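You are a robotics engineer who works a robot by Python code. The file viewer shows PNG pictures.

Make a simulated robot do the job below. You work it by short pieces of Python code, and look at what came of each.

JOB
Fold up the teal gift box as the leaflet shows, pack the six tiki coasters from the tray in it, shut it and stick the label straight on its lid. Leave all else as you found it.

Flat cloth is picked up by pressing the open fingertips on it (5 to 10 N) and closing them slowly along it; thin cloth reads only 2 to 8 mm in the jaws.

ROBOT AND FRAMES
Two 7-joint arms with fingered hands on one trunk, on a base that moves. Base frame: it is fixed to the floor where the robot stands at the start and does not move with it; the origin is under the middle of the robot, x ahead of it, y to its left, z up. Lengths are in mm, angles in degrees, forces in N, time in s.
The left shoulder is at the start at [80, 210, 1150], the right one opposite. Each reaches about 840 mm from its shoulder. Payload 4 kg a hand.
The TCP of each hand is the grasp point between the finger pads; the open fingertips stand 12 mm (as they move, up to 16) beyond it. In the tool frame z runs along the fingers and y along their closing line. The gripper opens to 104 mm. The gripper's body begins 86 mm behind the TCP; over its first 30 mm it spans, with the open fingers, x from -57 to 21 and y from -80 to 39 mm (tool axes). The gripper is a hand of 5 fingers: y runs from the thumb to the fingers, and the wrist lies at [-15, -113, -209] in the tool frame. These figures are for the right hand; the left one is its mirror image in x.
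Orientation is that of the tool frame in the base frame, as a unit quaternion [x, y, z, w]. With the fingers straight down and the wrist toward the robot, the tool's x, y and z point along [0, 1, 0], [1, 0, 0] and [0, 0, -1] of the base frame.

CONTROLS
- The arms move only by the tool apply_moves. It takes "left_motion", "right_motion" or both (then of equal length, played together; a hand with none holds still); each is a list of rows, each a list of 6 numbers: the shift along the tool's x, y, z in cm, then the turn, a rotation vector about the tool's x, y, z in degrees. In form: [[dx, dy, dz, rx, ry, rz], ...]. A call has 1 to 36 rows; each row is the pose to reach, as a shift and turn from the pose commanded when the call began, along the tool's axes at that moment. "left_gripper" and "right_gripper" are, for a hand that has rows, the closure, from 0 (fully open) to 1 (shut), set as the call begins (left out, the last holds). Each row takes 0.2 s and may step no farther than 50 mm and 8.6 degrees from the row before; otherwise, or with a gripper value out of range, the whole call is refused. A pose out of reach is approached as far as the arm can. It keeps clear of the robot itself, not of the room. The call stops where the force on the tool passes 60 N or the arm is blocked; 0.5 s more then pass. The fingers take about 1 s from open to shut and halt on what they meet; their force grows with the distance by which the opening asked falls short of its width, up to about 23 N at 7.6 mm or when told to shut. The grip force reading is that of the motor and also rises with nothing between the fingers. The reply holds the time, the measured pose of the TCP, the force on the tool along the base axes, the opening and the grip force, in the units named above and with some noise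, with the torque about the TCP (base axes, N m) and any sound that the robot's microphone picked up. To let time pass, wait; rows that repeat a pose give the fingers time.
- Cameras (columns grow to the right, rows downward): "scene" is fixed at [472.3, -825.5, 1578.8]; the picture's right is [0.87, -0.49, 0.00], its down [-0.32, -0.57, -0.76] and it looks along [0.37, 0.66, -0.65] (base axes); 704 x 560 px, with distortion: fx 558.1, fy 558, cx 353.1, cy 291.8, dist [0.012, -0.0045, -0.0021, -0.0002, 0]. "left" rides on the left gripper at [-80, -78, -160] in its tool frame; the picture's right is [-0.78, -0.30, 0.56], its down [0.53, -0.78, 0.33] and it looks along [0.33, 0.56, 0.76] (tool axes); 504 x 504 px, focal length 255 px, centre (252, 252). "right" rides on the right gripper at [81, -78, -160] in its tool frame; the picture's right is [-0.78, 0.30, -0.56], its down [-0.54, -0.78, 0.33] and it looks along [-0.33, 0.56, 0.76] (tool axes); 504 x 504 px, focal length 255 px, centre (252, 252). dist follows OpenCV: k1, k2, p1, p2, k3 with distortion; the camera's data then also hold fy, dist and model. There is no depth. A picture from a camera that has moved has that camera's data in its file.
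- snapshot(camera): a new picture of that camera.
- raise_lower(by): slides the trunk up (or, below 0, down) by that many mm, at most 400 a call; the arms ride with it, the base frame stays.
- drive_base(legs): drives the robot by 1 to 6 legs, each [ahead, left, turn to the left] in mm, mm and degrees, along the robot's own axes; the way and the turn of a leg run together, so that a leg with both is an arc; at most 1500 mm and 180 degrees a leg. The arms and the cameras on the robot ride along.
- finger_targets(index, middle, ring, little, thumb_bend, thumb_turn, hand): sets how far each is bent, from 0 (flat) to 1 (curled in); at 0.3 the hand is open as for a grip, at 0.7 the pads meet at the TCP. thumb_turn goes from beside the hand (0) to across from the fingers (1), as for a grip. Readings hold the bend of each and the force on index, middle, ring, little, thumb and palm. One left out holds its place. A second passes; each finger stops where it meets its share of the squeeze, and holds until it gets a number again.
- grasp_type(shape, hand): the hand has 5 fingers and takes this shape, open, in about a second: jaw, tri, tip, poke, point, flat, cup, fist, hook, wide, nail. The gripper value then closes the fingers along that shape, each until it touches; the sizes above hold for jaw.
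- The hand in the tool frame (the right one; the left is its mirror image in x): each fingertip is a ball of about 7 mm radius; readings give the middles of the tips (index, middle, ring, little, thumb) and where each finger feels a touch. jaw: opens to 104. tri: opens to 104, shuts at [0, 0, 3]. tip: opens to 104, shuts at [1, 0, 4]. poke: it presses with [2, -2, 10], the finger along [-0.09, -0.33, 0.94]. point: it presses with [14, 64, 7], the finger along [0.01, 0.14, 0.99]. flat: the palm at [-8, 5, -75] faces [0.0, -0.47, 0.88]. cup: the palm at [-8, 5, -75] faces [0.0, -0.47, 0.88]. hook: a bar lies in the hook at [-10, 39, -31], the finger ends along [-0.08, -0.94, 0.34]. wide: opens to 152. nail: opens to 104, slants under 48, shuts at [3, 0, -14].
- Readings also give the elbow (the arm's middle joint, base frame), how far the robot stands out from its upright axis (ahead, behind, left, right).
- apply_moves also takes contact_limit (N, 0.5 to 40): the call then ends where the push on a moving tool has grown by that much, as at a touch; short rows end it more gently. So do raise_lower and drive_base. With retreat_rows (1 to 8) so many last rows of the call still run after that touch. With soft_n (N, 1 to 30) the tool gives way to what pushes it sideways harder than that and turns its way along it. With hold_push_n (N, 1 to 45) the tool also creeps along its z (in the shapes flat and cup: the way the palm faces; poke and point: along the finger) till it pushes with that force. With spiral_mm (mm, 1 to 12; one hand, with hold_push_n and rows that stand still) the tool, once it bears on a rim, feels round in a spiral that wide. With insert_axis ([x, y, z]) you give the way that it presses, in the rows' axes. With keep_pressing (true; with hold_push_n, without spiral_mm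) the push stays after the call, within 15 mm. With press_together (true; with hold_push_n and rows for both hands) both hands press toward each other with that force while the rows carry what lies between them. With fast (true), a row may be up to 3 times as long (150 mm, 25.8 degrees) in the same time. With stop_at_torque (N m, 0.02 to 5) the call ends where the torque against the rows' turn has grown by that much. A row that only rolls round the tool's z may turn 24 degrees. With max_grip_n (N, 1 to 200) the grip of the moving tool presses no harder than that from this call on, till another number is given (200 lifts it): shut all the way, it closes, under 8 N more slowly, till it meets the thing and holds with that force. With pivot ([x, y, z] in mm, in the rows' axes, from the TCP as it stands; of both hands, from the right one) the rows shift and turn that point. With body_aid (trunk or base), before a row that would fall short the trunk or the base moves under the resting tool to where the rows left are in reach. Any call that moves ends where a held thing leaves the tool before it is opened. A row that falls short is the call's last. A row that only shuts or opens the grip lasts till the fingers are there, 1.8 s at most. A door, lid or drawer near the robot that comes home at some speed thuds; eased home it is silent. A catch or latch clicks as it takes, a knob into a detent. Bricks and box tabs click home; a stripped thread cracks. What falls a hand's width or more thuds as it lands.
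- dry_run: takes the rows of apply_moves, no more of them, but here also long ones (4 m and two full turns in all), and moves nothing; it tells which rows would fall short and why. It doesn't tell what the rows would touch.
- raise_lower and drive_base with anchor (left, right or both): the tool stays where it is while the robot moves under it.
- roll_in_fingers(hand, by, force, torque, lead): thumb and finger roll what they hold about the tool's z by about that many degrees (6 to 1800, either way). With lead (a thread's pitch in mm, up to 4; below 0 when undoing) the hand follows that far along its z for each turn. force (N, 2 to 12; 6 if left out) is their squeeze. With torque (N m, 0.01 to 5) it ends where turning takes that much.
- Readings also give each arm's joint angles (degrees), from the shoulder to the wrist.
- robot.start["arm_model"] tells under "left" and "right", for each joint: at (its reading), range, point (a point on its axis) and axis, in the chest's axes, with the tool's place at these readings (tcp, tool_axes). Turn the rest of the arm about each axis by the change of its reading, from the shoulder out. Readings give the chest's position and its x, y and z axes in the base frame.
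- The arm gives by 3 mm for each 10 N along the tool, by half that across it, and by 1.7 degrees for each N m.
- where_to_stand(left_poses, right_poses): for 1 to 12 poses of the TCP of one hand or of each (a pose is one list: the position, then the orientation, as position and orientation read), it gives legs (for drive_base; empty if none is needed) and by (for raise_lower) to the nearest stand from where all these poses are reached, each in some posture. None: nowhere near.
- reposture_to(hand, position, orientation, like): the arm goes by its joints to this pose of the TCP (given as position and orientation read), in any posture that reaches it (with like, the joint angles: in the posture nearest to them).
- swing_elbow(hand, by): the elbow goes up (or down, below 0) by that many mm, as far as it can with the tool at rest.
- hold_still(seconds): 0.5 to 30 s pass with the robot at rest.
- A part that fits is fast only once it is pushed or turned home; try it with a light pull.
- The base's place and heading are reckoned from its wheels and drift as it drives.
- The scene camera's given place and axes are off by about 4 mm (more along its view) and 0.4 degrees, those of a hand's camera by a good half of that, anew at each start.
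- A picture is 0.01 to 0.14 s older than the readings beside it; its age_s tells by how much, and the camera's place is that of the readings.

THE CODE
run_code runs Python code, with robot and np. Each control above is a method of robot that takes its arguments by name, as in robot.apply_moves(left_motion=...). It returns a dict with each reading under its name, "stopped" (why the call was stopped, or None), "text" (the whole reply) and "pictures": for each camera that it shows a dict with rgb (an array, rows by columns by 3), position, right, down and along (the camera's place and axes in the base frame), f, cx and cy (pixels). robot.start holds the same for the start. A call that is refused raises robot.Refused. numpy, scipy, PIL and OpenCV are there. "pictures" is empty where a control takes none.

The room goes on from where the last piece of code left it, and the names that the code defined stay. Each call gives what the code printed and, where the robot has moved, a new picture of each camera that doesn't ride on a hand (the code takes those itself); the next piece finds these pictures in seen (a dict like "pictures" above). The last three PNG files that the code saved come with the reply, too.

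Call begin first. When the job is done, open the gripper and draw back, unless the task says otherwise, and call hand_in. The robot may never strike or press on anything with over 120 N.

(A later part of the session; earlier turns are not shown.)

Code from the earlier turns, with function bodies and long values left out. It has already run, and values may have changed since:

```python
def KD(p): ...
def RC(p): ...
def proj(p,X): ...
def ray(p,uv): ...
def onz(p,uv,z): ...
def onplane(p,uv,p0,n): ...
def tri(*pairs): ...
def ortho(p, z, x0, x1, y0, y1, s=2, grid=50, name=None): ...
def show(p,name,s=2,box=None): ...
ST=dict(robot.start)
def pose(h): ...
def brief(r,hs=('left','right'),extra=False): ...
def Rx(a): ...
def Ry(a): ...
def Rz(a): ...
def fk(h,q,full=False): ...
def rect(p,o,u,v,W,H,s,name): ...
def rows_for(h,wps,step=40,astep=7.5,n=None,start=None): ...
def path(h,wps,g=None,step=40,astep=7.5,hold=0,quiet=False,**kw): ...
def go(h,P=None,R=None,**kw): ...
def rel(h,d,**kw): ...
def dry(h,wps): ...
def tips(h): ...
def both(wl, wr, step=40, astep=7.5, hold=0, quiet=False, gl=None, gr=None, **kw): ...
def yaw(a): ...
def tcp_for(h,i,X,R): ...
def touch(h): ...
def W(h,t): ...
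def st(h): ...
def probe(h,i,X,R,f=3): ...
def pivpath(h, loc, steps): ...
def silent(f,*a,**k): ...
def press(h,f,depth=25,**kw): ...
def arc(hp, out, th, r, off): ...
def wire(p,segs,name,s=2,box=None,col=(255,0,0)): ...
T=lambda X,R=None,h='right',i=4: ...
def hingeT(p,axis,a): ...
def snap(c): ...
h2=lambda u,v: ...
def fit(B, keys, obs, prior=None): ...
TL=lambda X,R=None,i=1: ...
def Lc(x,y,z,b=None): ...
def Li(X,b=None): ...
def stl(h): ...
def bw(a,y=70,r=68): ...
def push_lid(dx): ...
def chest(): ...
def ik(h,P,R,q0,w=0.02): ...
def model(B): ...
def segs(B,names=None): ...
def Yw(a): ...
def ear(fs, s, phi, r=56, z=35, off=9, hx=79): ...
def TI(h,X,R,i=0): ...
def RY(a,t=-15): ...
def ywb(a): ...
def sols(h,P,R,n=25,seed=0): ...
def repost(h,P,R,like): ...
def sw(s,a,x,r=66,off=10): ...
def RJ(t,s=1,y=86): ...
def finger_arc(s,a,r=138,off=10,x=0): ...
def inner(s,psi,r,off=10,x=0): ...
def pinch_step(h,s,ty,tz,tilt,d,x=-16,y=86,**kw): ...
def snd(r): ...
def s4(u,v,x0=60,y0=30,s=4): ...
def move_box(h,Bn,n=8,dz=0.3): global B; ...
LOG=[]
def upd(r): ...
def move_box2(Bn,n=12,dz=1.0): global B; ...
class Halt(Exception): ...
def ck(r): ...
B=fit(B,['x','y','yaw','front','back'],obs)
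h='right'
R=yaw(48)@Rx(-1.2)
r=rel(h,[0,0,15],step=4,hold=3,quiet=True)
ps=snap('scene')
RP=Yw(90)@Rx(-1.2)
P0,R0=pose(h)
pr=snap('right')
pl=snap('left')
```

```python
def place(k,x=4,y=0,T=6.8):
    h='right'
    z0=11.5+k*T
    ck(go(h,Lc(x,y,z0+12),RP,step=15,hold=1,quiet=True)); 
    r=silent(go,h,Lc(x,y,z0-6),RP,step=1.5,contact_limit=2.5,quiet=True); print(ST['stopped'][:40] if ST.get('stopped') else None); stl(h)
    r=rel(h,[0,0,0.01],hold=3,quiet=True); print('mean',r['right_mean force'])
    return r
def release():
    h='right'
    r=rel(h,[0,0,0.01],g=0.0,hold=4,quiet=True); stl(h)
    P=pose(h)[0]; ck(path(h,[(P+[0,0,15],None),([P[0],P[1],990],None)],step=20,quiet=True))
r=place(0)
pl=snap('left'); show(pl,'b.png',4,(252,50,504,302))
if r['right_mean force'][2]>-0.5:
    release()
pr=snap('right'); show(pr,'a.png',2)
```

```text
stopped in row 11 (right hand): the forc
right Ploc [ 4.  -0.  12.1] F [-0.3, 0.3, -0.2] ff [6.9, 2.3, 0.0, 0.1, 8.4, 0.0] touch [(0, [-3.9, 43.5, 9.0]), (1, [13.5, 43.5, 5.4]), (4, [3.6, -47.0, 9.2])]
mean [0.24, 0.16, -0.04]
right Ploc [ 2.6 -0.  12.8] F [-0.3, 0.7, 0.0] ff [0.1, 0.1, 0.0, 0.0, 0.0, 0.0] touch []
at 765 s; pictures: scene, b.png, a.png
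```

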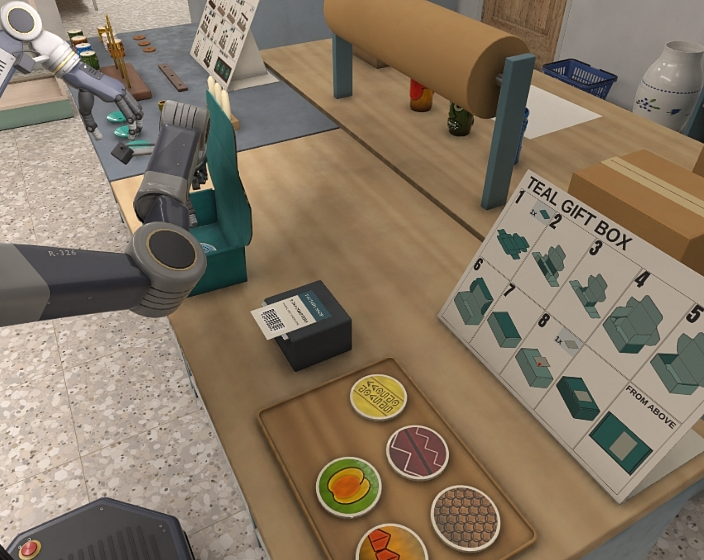

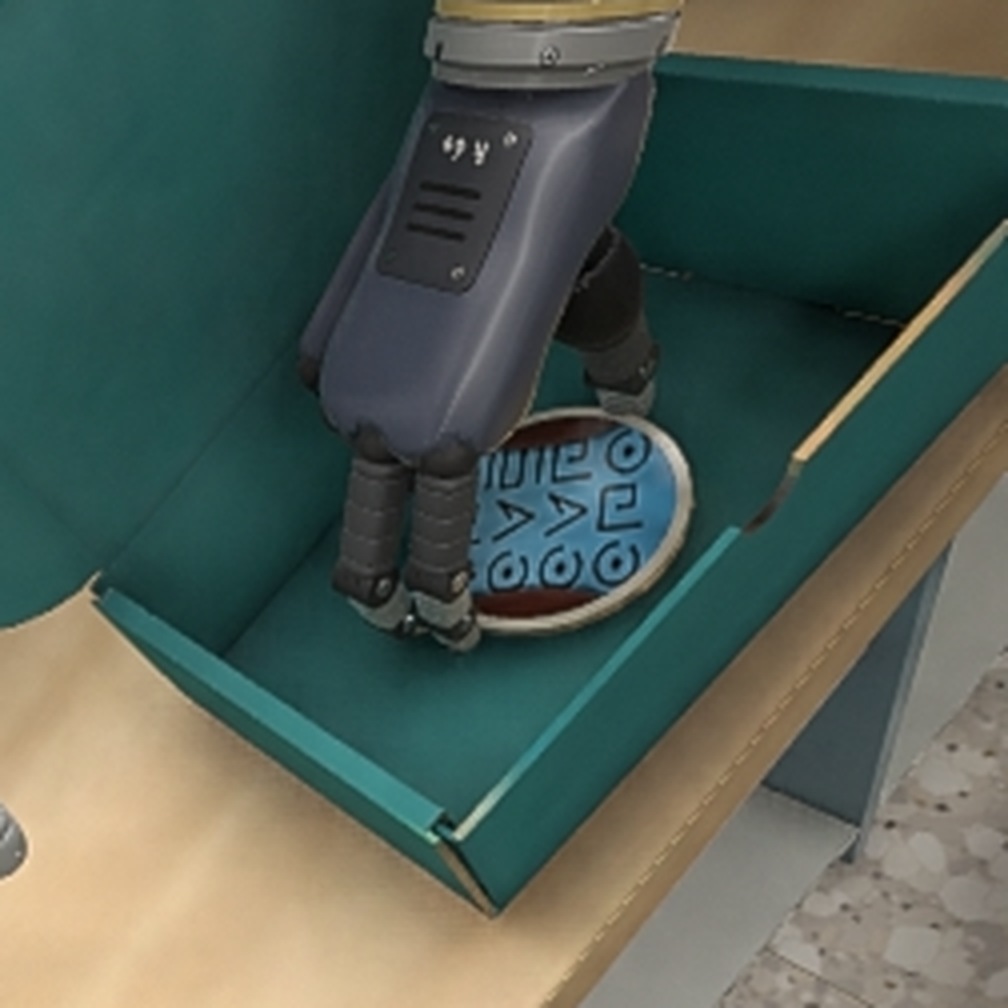

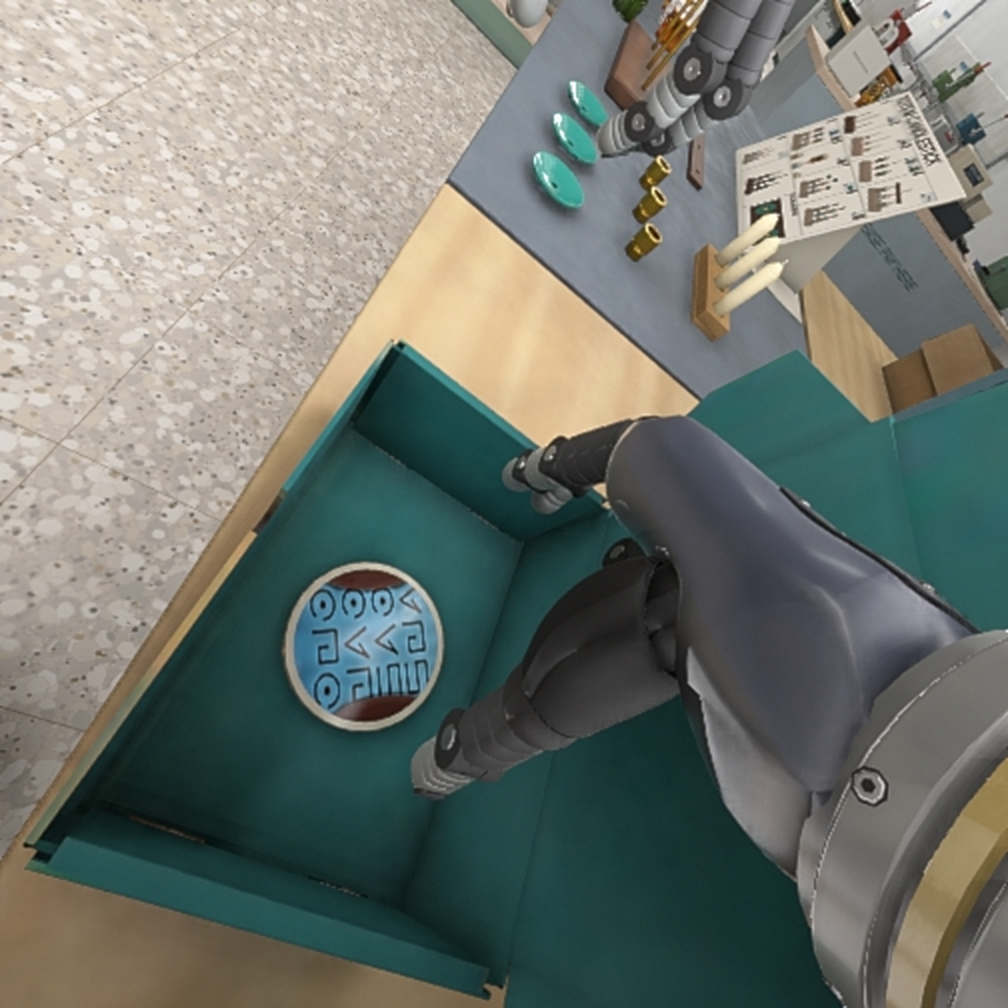

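```python
def pick(xy,yw,name='a.png'):
    h='right'; R=yaw(yw)@Rx(-1.2); x,y=xy
    ck(path(h,[(Lc(-5,-100,130),RP),([615,-150,995],yaw(70)@Rx(-1.2)),([x-10,y+10,995],R),([x,y,930],R),([x,y,888],R)],step=35,astep=6,hold=2,g=0.0,quiet=True))
    ck(go(h,[x,y,886],R,hold=1,quiet=True))
    r=silent(go,h,[x,y,868],R,step=2,contact_limit=3,quiet=True); st(h)
    show(snap('right'),name,2)
    if r['right_position'][2]>878.5: raise Halt('high')
    r=rel(h,[0,0,0.01],g=0.35,hold=6,max_grip_n=10,quiet=True)
    if not 82<r['right_gripper_width']<89: st(h); raise Halt('width')
    r=ck(rel(h,[0,0,15],step=4,hold=3,quiet=True)); st(h); print(r['right_gripper_width'],r['right_mean force'])
    if not (82<r['right_gripper_width']<89 and r['right_mean force'][2]<-0.4): raise Halt('hold')
def carry():
    h='right'; P0,R0=pose(h)
    ck(path(h,[(P0+[0,0,50],None),([P0[0]-5,P0[1]+5,990],None),([615,-150,992],yaw(70)@Rx(-1.2)),(Lc(-5,-100,127),RP),(Lc(4,0,125),RP)],step=22,astep=4,hold=1,quiet=True))
pick((662.5,-465.5),48)
carry()
r=place(1)
pl=snap('left'); show(pl,'b.png',4,(252,50,504,302))
if r['right_mean force'][2]>-0.5: release()
pr=snap('right'); show(pr,'c.png',2)
```

```text
right P [663.7, -465.9, 875.0] F [-0.6, 0.4, -0.3] ff [0.1, 0.0, 0.0, 0.1, 0.3, 0.0] touch [(4, [0.5, -60.1, 9.0], [623.6, -510.5, 864.9])]
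right P [665.0, -465.1, 889.6] F [0.1, -0.1, -0.8] ff [5.0, 4.3, 0.1, 0.0, 9.1, 0.1] touch [(0, [8.2, 44.6, 5.0], [688.5, -426.2, 885.4]), (1, [-8.0, 42.9, 3.9], [699.5, -438.3, 886.5]), (4, [1.4, -45.5, 2.5], [633.8, -498.2, 886.3])]
83.7 [0.0, -0.13, -0.85]
stopped in row 11 (right hand): the forc
right Ploc [ 1.9  0.  19.9] F [-0.5, 0.3, 1.1] ff [4.5, 4.3, 0.0, 0.1, 8.7, 0.1] touch [(0, [-6.5, 44.1, 17.4]), (1, [9.0, 42.4, 16.8]), (4, [2.4, -44.8, 17.0])]
mean [-0.1, -0.13, 0.59]
right Ploc [ 1.8 -2.1 17.8] F [0.2, 0.2, 0.1] ff [0.1, 0.0, 0.1, 0.0, 0.2, 0.0] touch []
at 794 s; pictures: scene, a.png, b.png, c.png
```

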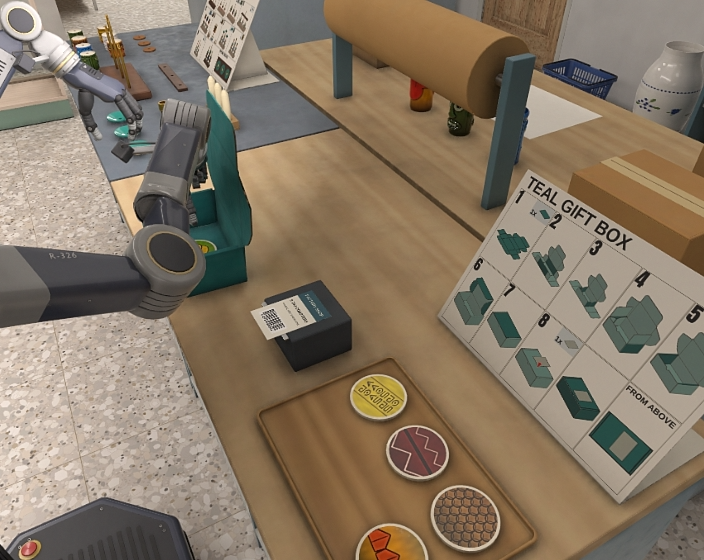

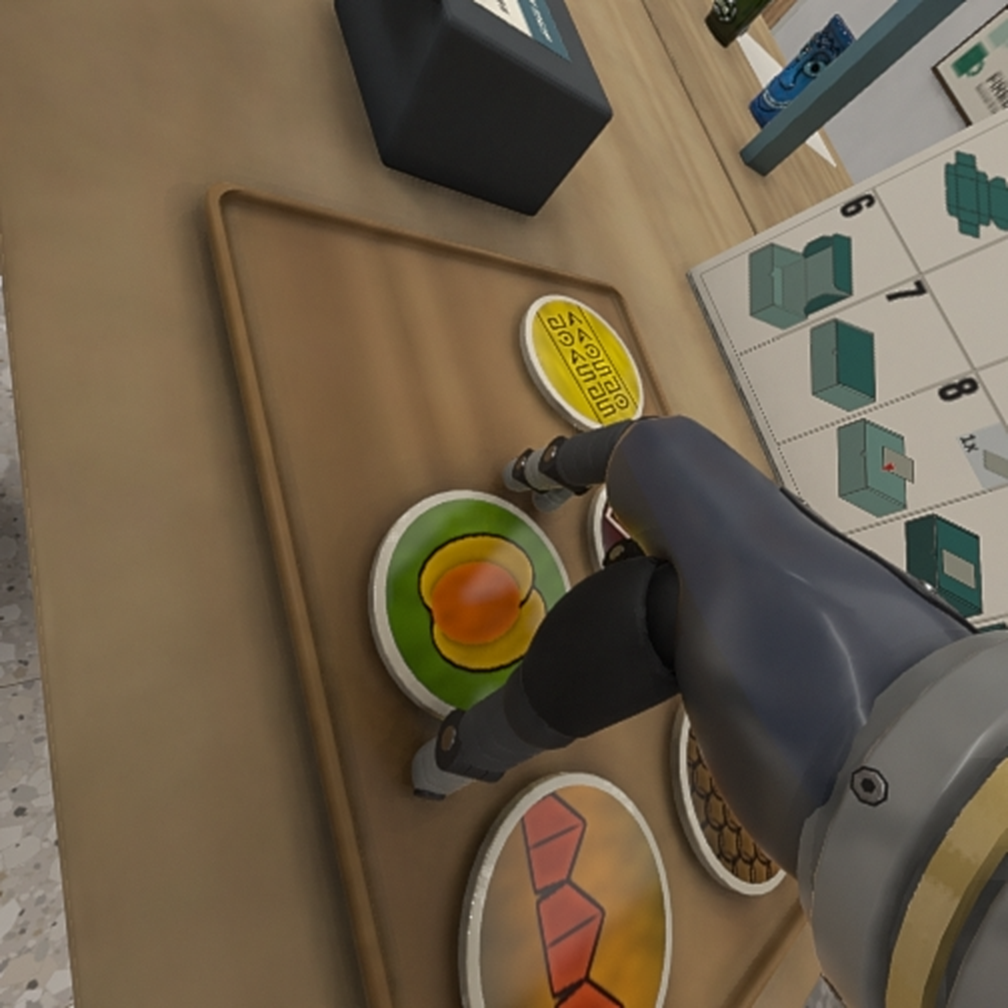

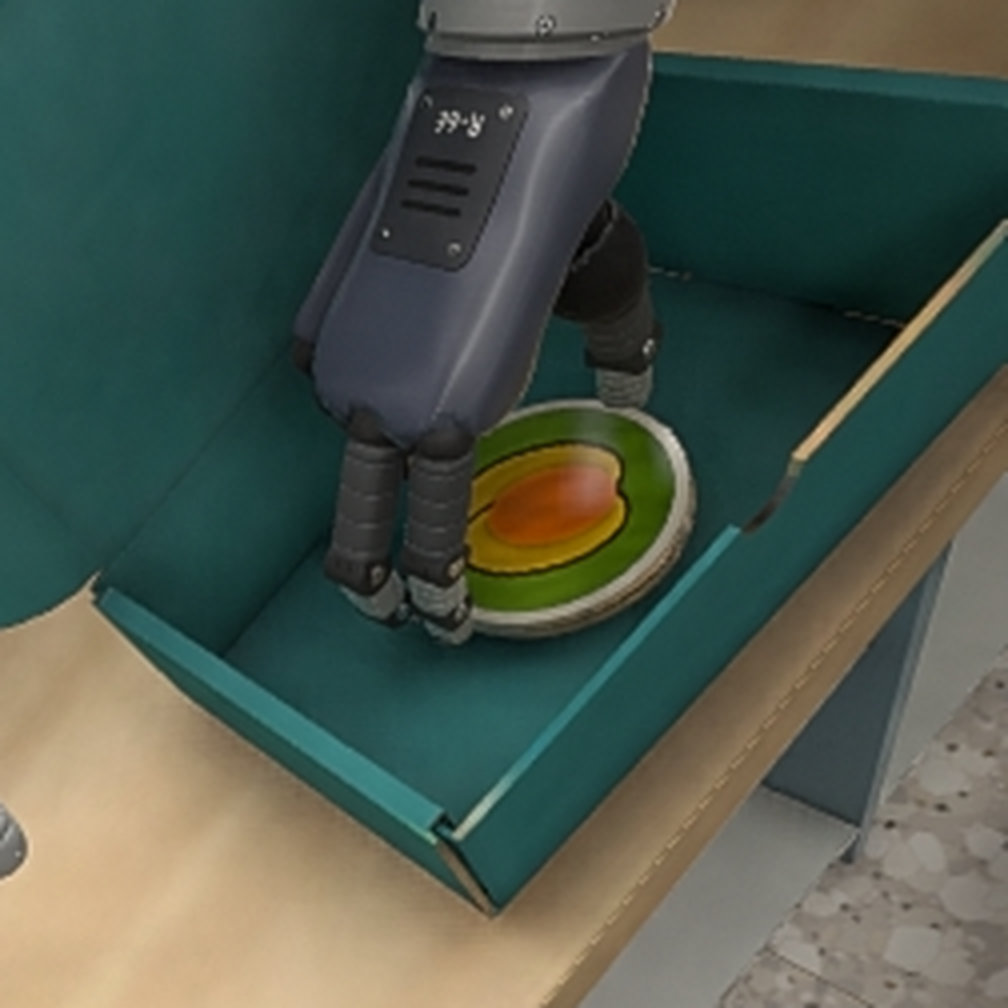

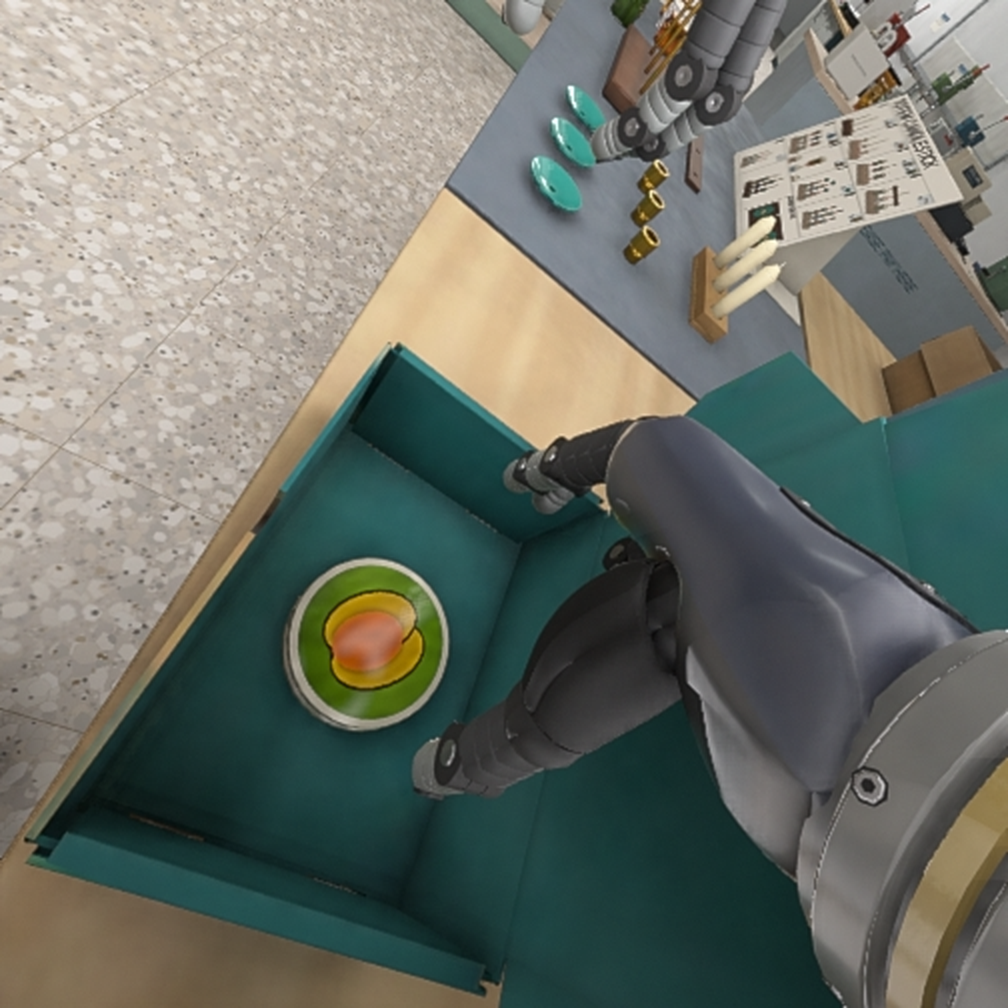

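```python
pick((661.5,-577.5),48)
carry()
r=place(2,T=7.2)
if r['right_mean force'][2]<=-0.5: raise Halt('not set')
release()
pick((777.5,-354),46,'b.png')
carry()
r=place(3,T=7.2)
if r['right_mean force'][2]<=-0.5: raise Halt('not set')
release()
pr=snap('right'); show(pr,'c.png',2)
```

```text
right P [661.5, -578.5, 875.7] F [-0.2, -0.3, 1.3] ff [0.0, 0.7, 0.0, 0.1, 0.3, 0.1] touch [(1, [-11.3, 61.6, 10.8], [711.2, -540.0, 866.3])]
right P [660.8, -580.6, 875.4] F [-0.5, -0.2, 3.2] ff [6.3, 4.3, 0.0, 0.1, 12.2, 0.1] touch [(0, [7.5, 45.0, 4.7], [685.3, -542.1, 871.5]), (1, [-7.6, 46.4, 6.1], [697.5, -551.1, 870.1]), (4, [-0.2, -47.0, 4.3], [629.6, -615.6, 870.3])]
Traceback (most recent call last):
  File "code111", line 1, in <module>
    pick((661.5,-577.5),48)
    ~~~~^^^^^^^^^^^^^^^^^^^
  File "code110", line 9, in pick
    if not 82<r['right_gripper_width']<89: st(h); raise Halt('width')
                                                  ^^^^^^^^^^^^^^^^^^^
Halt: width
at 808 s; pictures: scene, a.png
```

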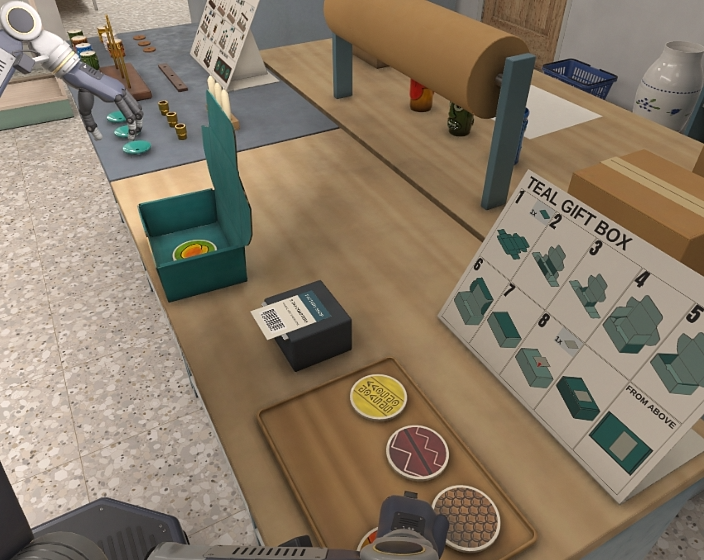

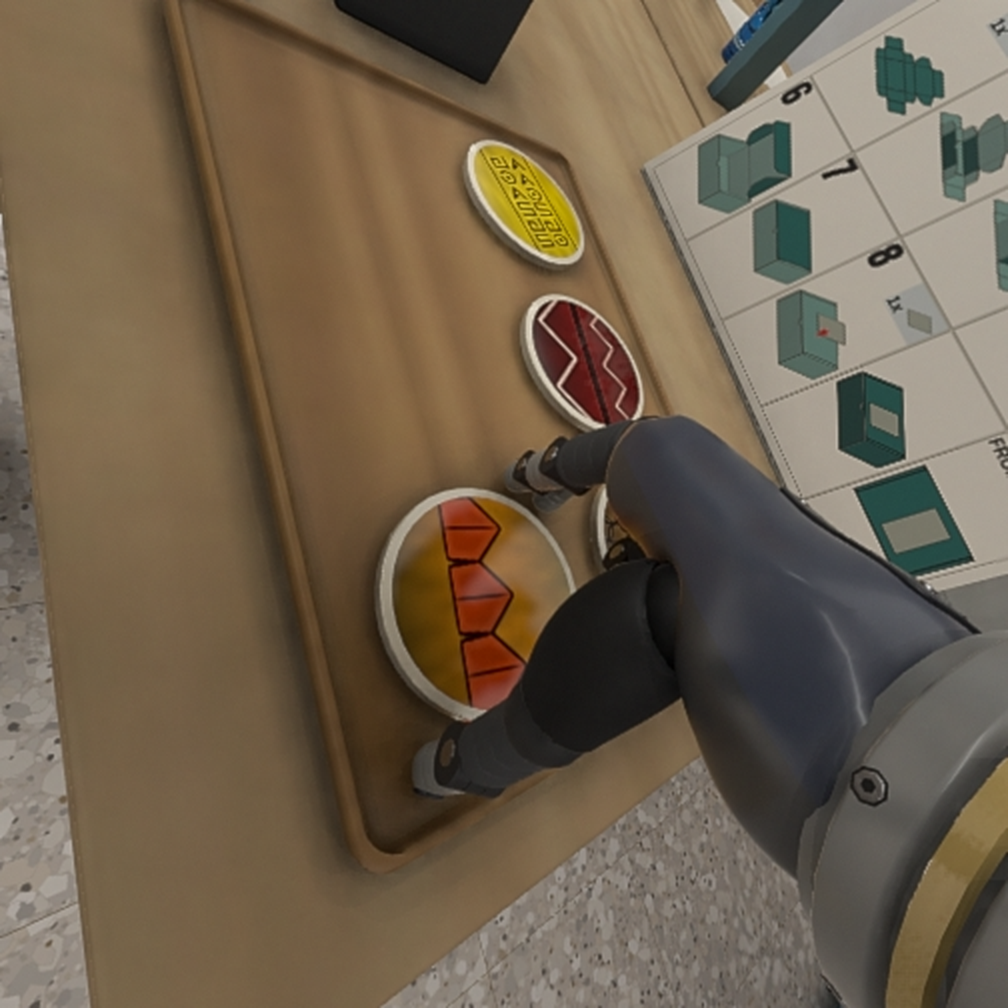

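```python
print(ST['right_gripper_width'],ST['right_fingertips'])
r=rel(h,[0,0,0.01],hold=2,quiet=True); st(h); print(r['right_gripper_width'])
r=ck(rel(h,[0,0,12],step=3,hold=3,quiet=True)); st(h); print(r['right_gripper_width'],r['right_mean force'])
pr=snap('right'); show(pr,'c.png',2)
```

```text
81.0 [[8.2, 48.9, 3.8], [-9.5, 48.9, 3.7], [-25.2, -6.5, -63.9], [-36.1, -7.4, -69.2], [-0.2, -49.6, 2.7]]
right P [660.9, -580.6, 875.4] F [-0.9, 0.2, 3.5] ff [6.3, 4.4, 0.0, 0.0, 12.3, 0.0] touch [(0, [7.5, 45.7, 4.0], [685.9, -541.5, 872.2]), (1, [-8.6, 46.3, 6.2], [698.3, -551.8, 870.0]), (4, [0.5, -46.8, 3.6], [629.3, -615.0, 871.0])]
81.0
right P [660.6, -579.5, 887.0] F [-0.3, 0.4, -1.4] ff [6.6, 4.0, 0.0, 0.1, 10.6, 0.0] touch [(0, [8.1, 45.0, 3.9], [684.7, -540.6, 884.0]), (1, [-6.9, 45.7, 3.6], [696.3, -550.1, 884.3]), (4, [0.1, -43.9, 1.5], [631.2, -612.1, 884.6])]
81.0 [0.17, 0.15, -0.54]
at 810 s; pictures: scene, c.png
```

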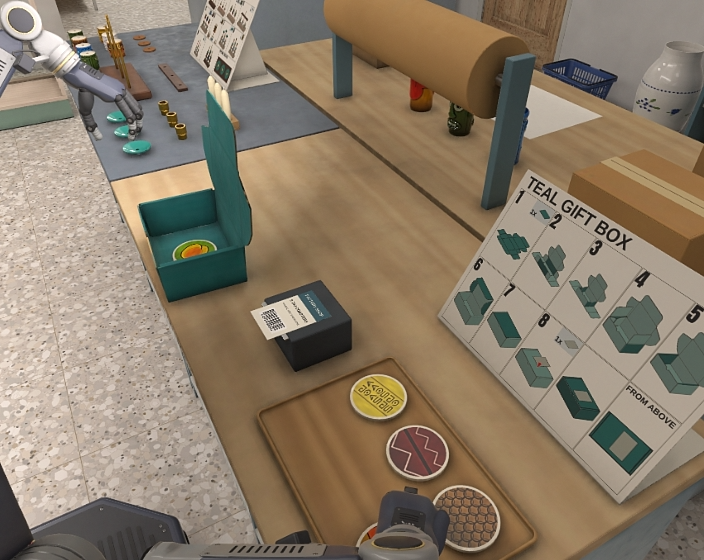

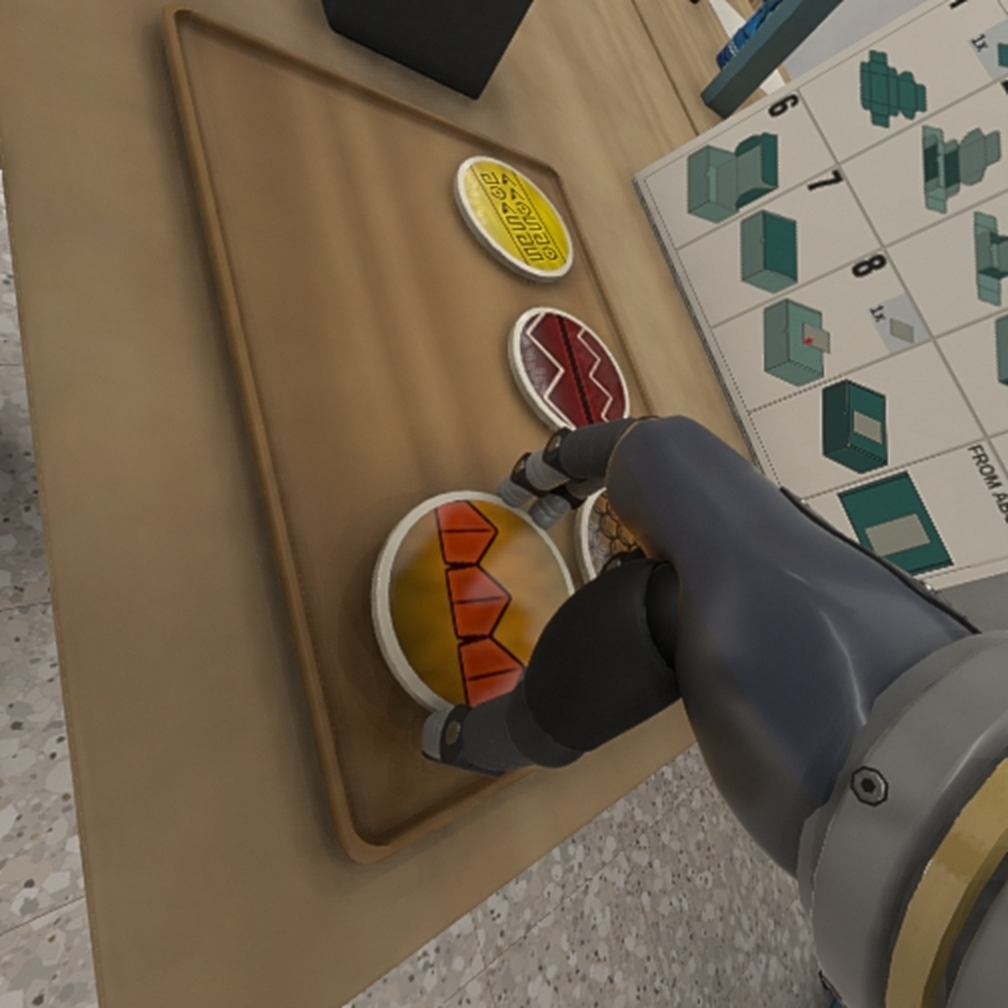

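```python
def pick(xy,yw,name='a.png'):
    h='right'; R=yaw(yw)@Rx(-1.2); x,y=xy
    ck(path(h,[(Lc(-5,-100,130),RP),([615,-150,995],yaw(70)@Rx(-1.2)),([x-10,y+10,995],R),([x,y,930],R),([x,y,888],R)],step=35,astep=6,hold=2,g=0.0,quiet=True))
    ck(go(h,[x,y,886],R,hold=1,quiet=True))
    r=silent(go,h,[x,y,868],R,step=2,contact_limit=3,quiet=True); st(h)
    show(snap('right'),name,2)
    if r['right_position'][2]>878.5: raise Halt('high')
    r=rel(h,[0,0,0.01],g=0.35,hold=6,max_grip_n=10,quiet=True)
    if not 78<r['right_gripper_width']<89: st(h); raise Halt('width')
    r=ck(rel(h,[0,0,15],step=4,hold=4,quiet=True)); st(h); print(r['right_gripper_width'],r['right_mean force'])
    if not (78<r['right_gripper_width']<89 and r['right_mean force'][2]<-0.3): raise Halt('hold')
carry()
r=place(2,T=7.2)
if r['right_mean force'][2]<=-0.5: raise Halt('not set')
release()
pick((777.5,-354),46,'b.png')
carry()
r=place(3,T=7.2)
if r['right_mean force'][2]<=-0.5: raise Halt('not set')
release()
pr=snap('right'); show(pr,'c.png',2)
```

```text
stopped in row 11 (right hand): the forc
right Ploc [ 1.4  1.8 28.3] F [-0.9, -1.0, 0.6] ff [6.8, 4.4, 0.0, 0.0, 10.8, 0.0] touch [(0, [-5.5, 46.6, 24.8]), (1, [9.3, 47.2, 25.5]), (4, [1.1, -42.3, 24.4])]
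mean [0.17, -0.18, 0.34]
right Ploc [ 1.5  1.7 27.8] F [0.0, -0.4, 0.1] ff [0.1, 0.0, 0.0, 0.0, 0.1, 0.1] touch []
right P [778.1, -352.5, 874.8] F [0.6, 0.4, 0.1] ff [0.0, 0.0, 0.1, 0.0, 0.2, 0.0] touch []
right P [779.9, -352.6, 890.7] F [-0.9, 0.5, -0.1] ff [5.8, 4.3, 0.1, 0.0, 10.1, 0.0] touch [(0, [7.5, 44.6, 4.2], [805.7, -315.3, 887.5]), (1, [-7.6, 45.7, 4.6], [817.3, -325.1, 887.1]), (4, [0.6, -43.8, 2.8], [749.0, -383.5, 886.9])]
81.4 [-0.1, -0.39, -0.92]
t=851.4 stop=stopped in row 31 (right hand): the held thing left the tool; the commanded pose is now the measured one
 right p=[625.9, 72.6, 991.9] F=[0.3, -1.2, 0.1] w=65.8 ff=[0.1, 0.0, 0.0, 0.0, 0.0, 0.0]
  # right joints allow a turn about the tool's z of: [160.0, -70.0]
  # stopped in row 31 (right hand): the held thing left the tool; the commanded pose is now the measured one
Traceback (most recent call last):
  File "code113", line 17, in <module>
    carry()
    ~~~~~^^
  File "code110", line 14, in carry
    ck(path(h,[(P0+[0,0,50],None),([P0[0]-5,P0[1]+5,990],None),([615,-150,992],yaw(70)@Rx(-1.2)),(Lc(-5,-100,127),RP),(Lc(4,0,125),RP)],step=22,astep=4,hold=1,quiet=True))
    ~~^^^^^^^^^^^^^^^^^^^^^^^^^^^^^^^^^^^^^^^^^^^^^^^^^^^^^^^^^^^^^^^^^^^^^^^^^^^^^^^^^^^^^^^^^^^^^^^^^^^^^^^^^^^^^^^^^^^^^^^^^^^^^^^^^^^^^^^^^^^^^^^^^^^^^^^^^^^^^^^^^^^^^
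  File "code102", line 3, in ck
    if r['stopped']: raise Halt(r['stopped'])
                     ^^^^^^^^^^^^^^^^^^^^^^^^
Halt: stopped in row 31 (right hand): the held thing left the tool; the commanded pose is now the measured one
at 851 s; pictures: scene, b.png
```

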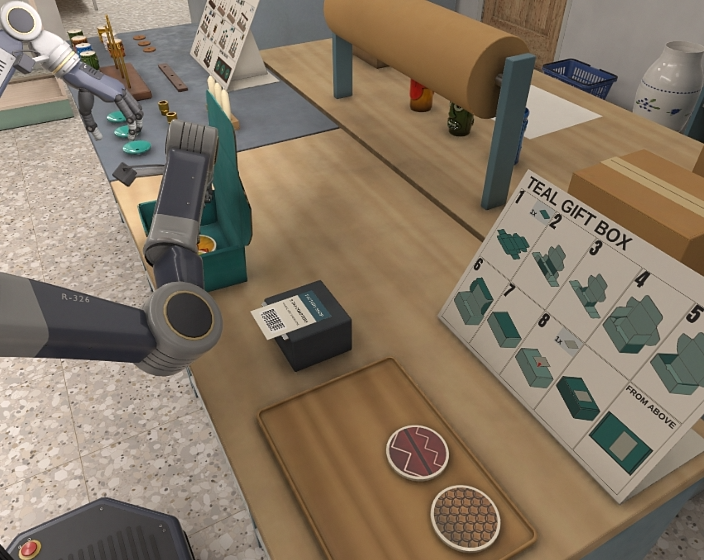

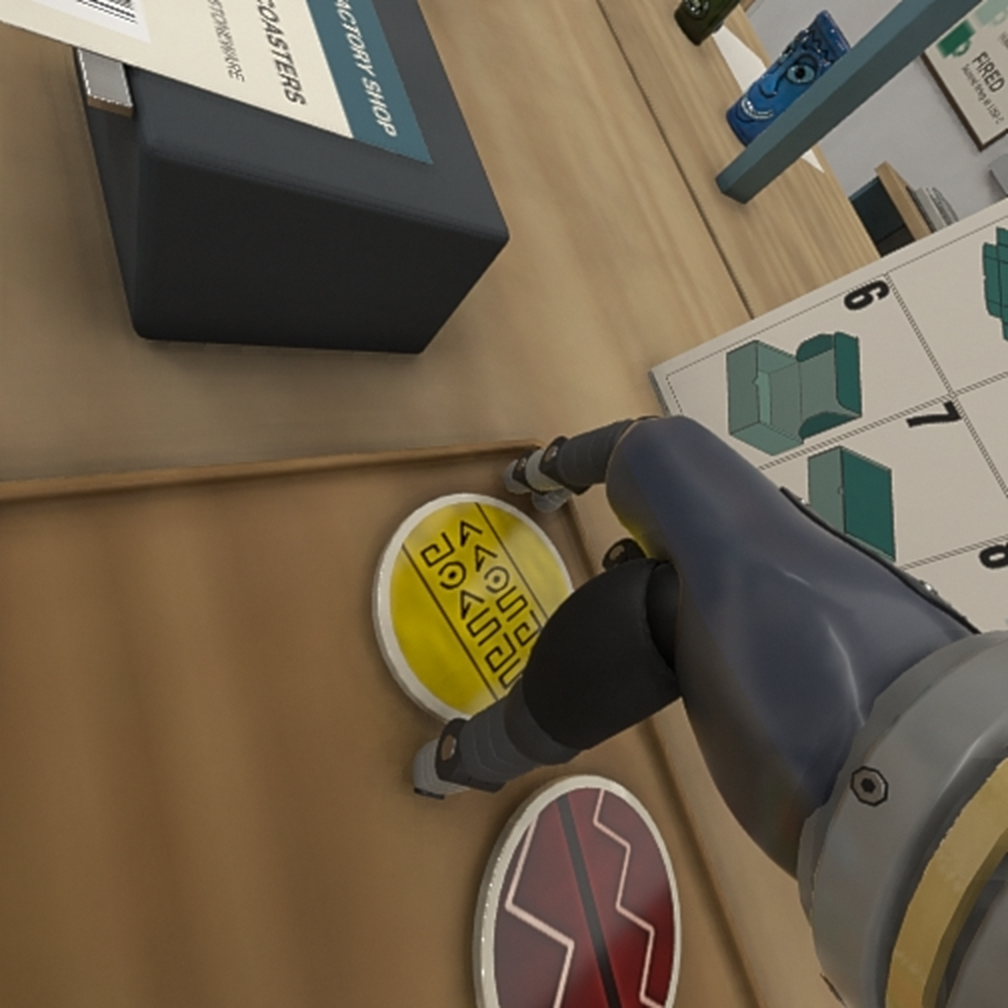

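```python
ps=snap('scene'); pl=snap('left'); pr=snap('right')
show(ps,'a.png',4,(100,150,360,400)); show(pl,'b.png',2); show(pr,'c.png',2); print(LOG, ST['right_joint angles'],ST['right_fingertips'])
```

```text
[(697.0, 'heard: click, click'), (708.6, 'heard: click, click')] [-5.8, 60.7, -57.5, 70.4, 65.8, -71.0, -24.6] [[8.8, 40.7, 3.4], [-7.5, 41.0, 4.5], [-24.3, -7.4, -57.5], [-35.7, -7.8, -63.9], [0.0, -39.7, 3.1]]
at 851 s; pictures: a.png, b.png, c.png
```

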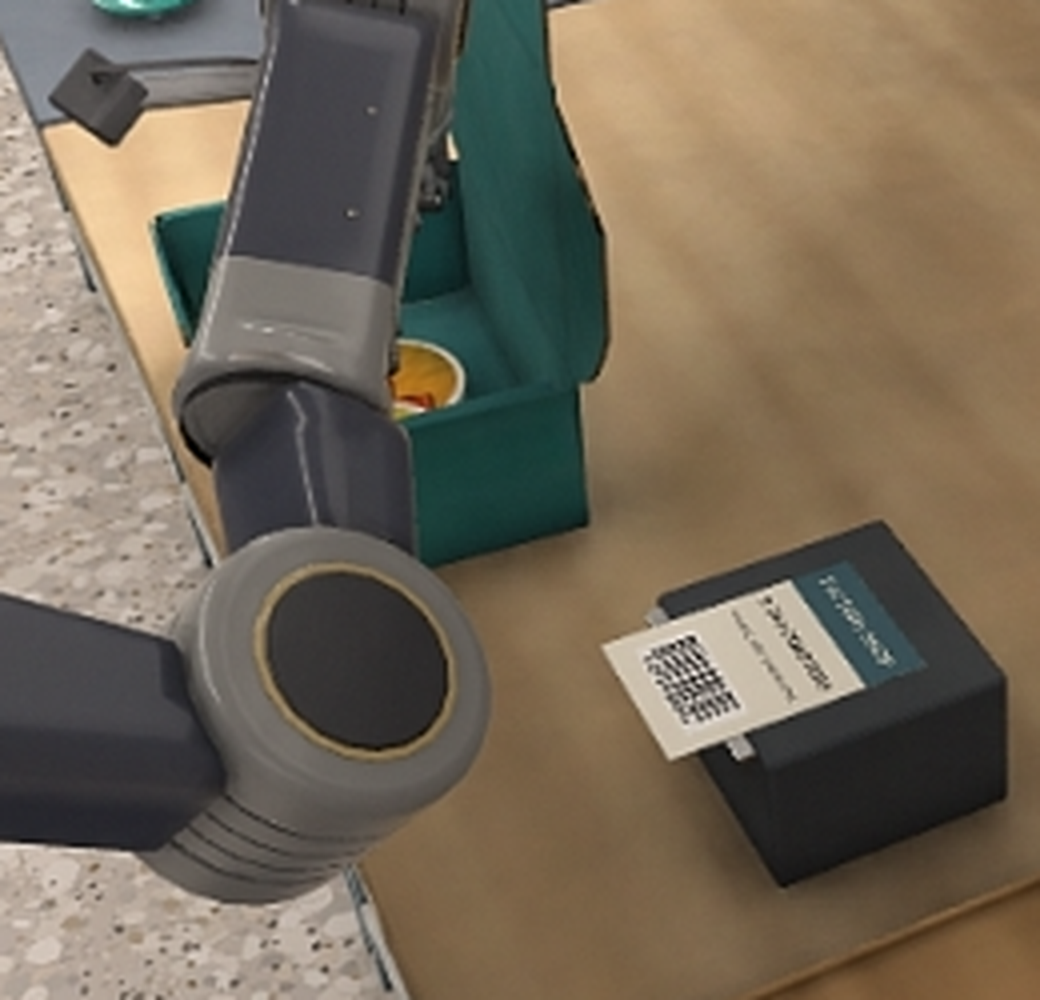

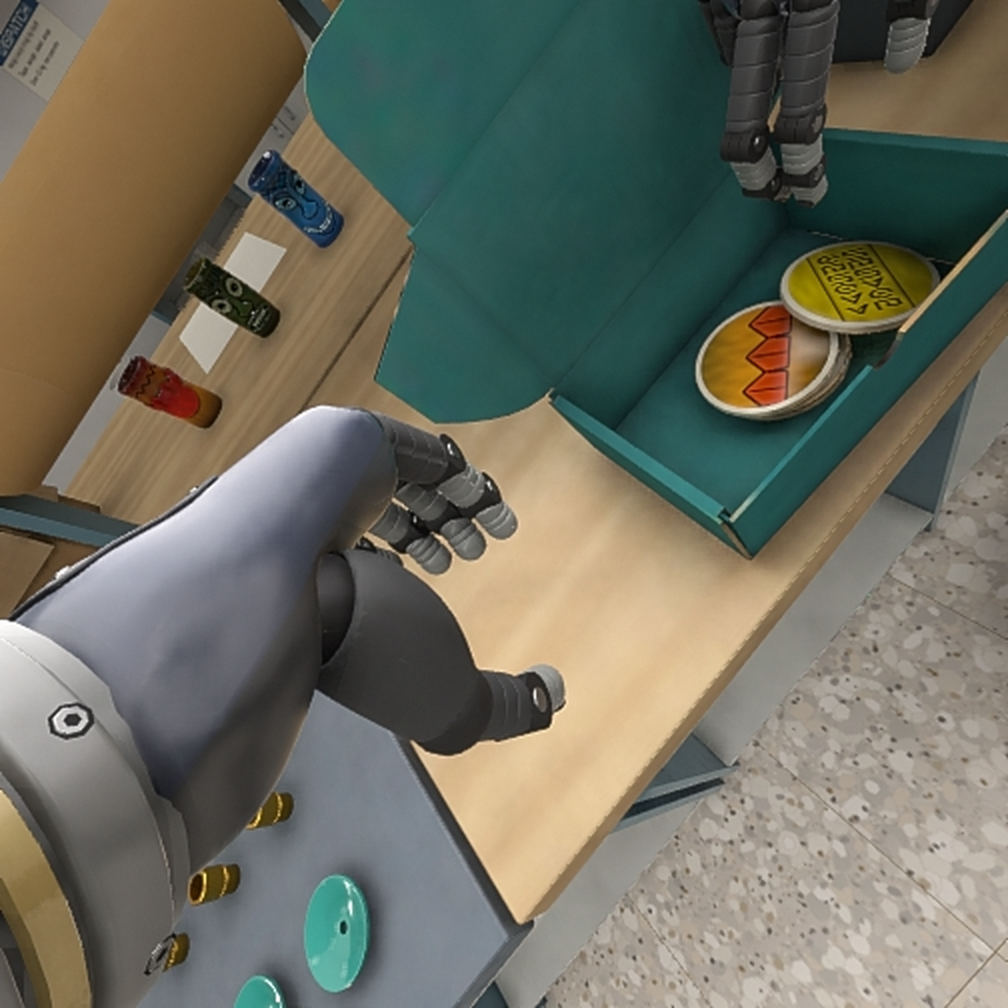

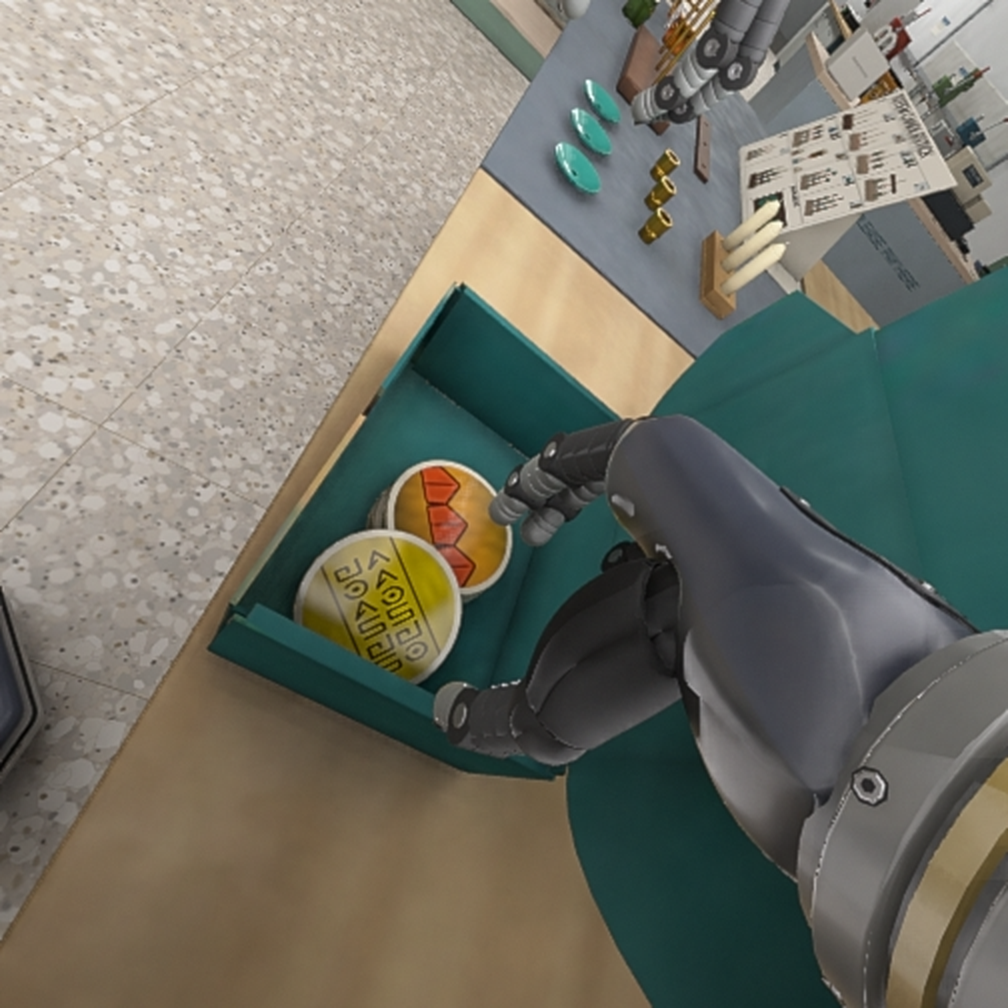

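```python
ck(go(h,Lc(-2,-25,125),RP,g=0.0,hold=3,quiet=True))
pr2=snap('right')
show(pl,'a.png',6,(335,100,495,230)); show(pr,'b.png',6,(130,215,280,360)); show(pr2,'c.png',6,(90,250,260,420))
```

```text
at 853 s; pictures: scene, a.png, b.png, c.png
```

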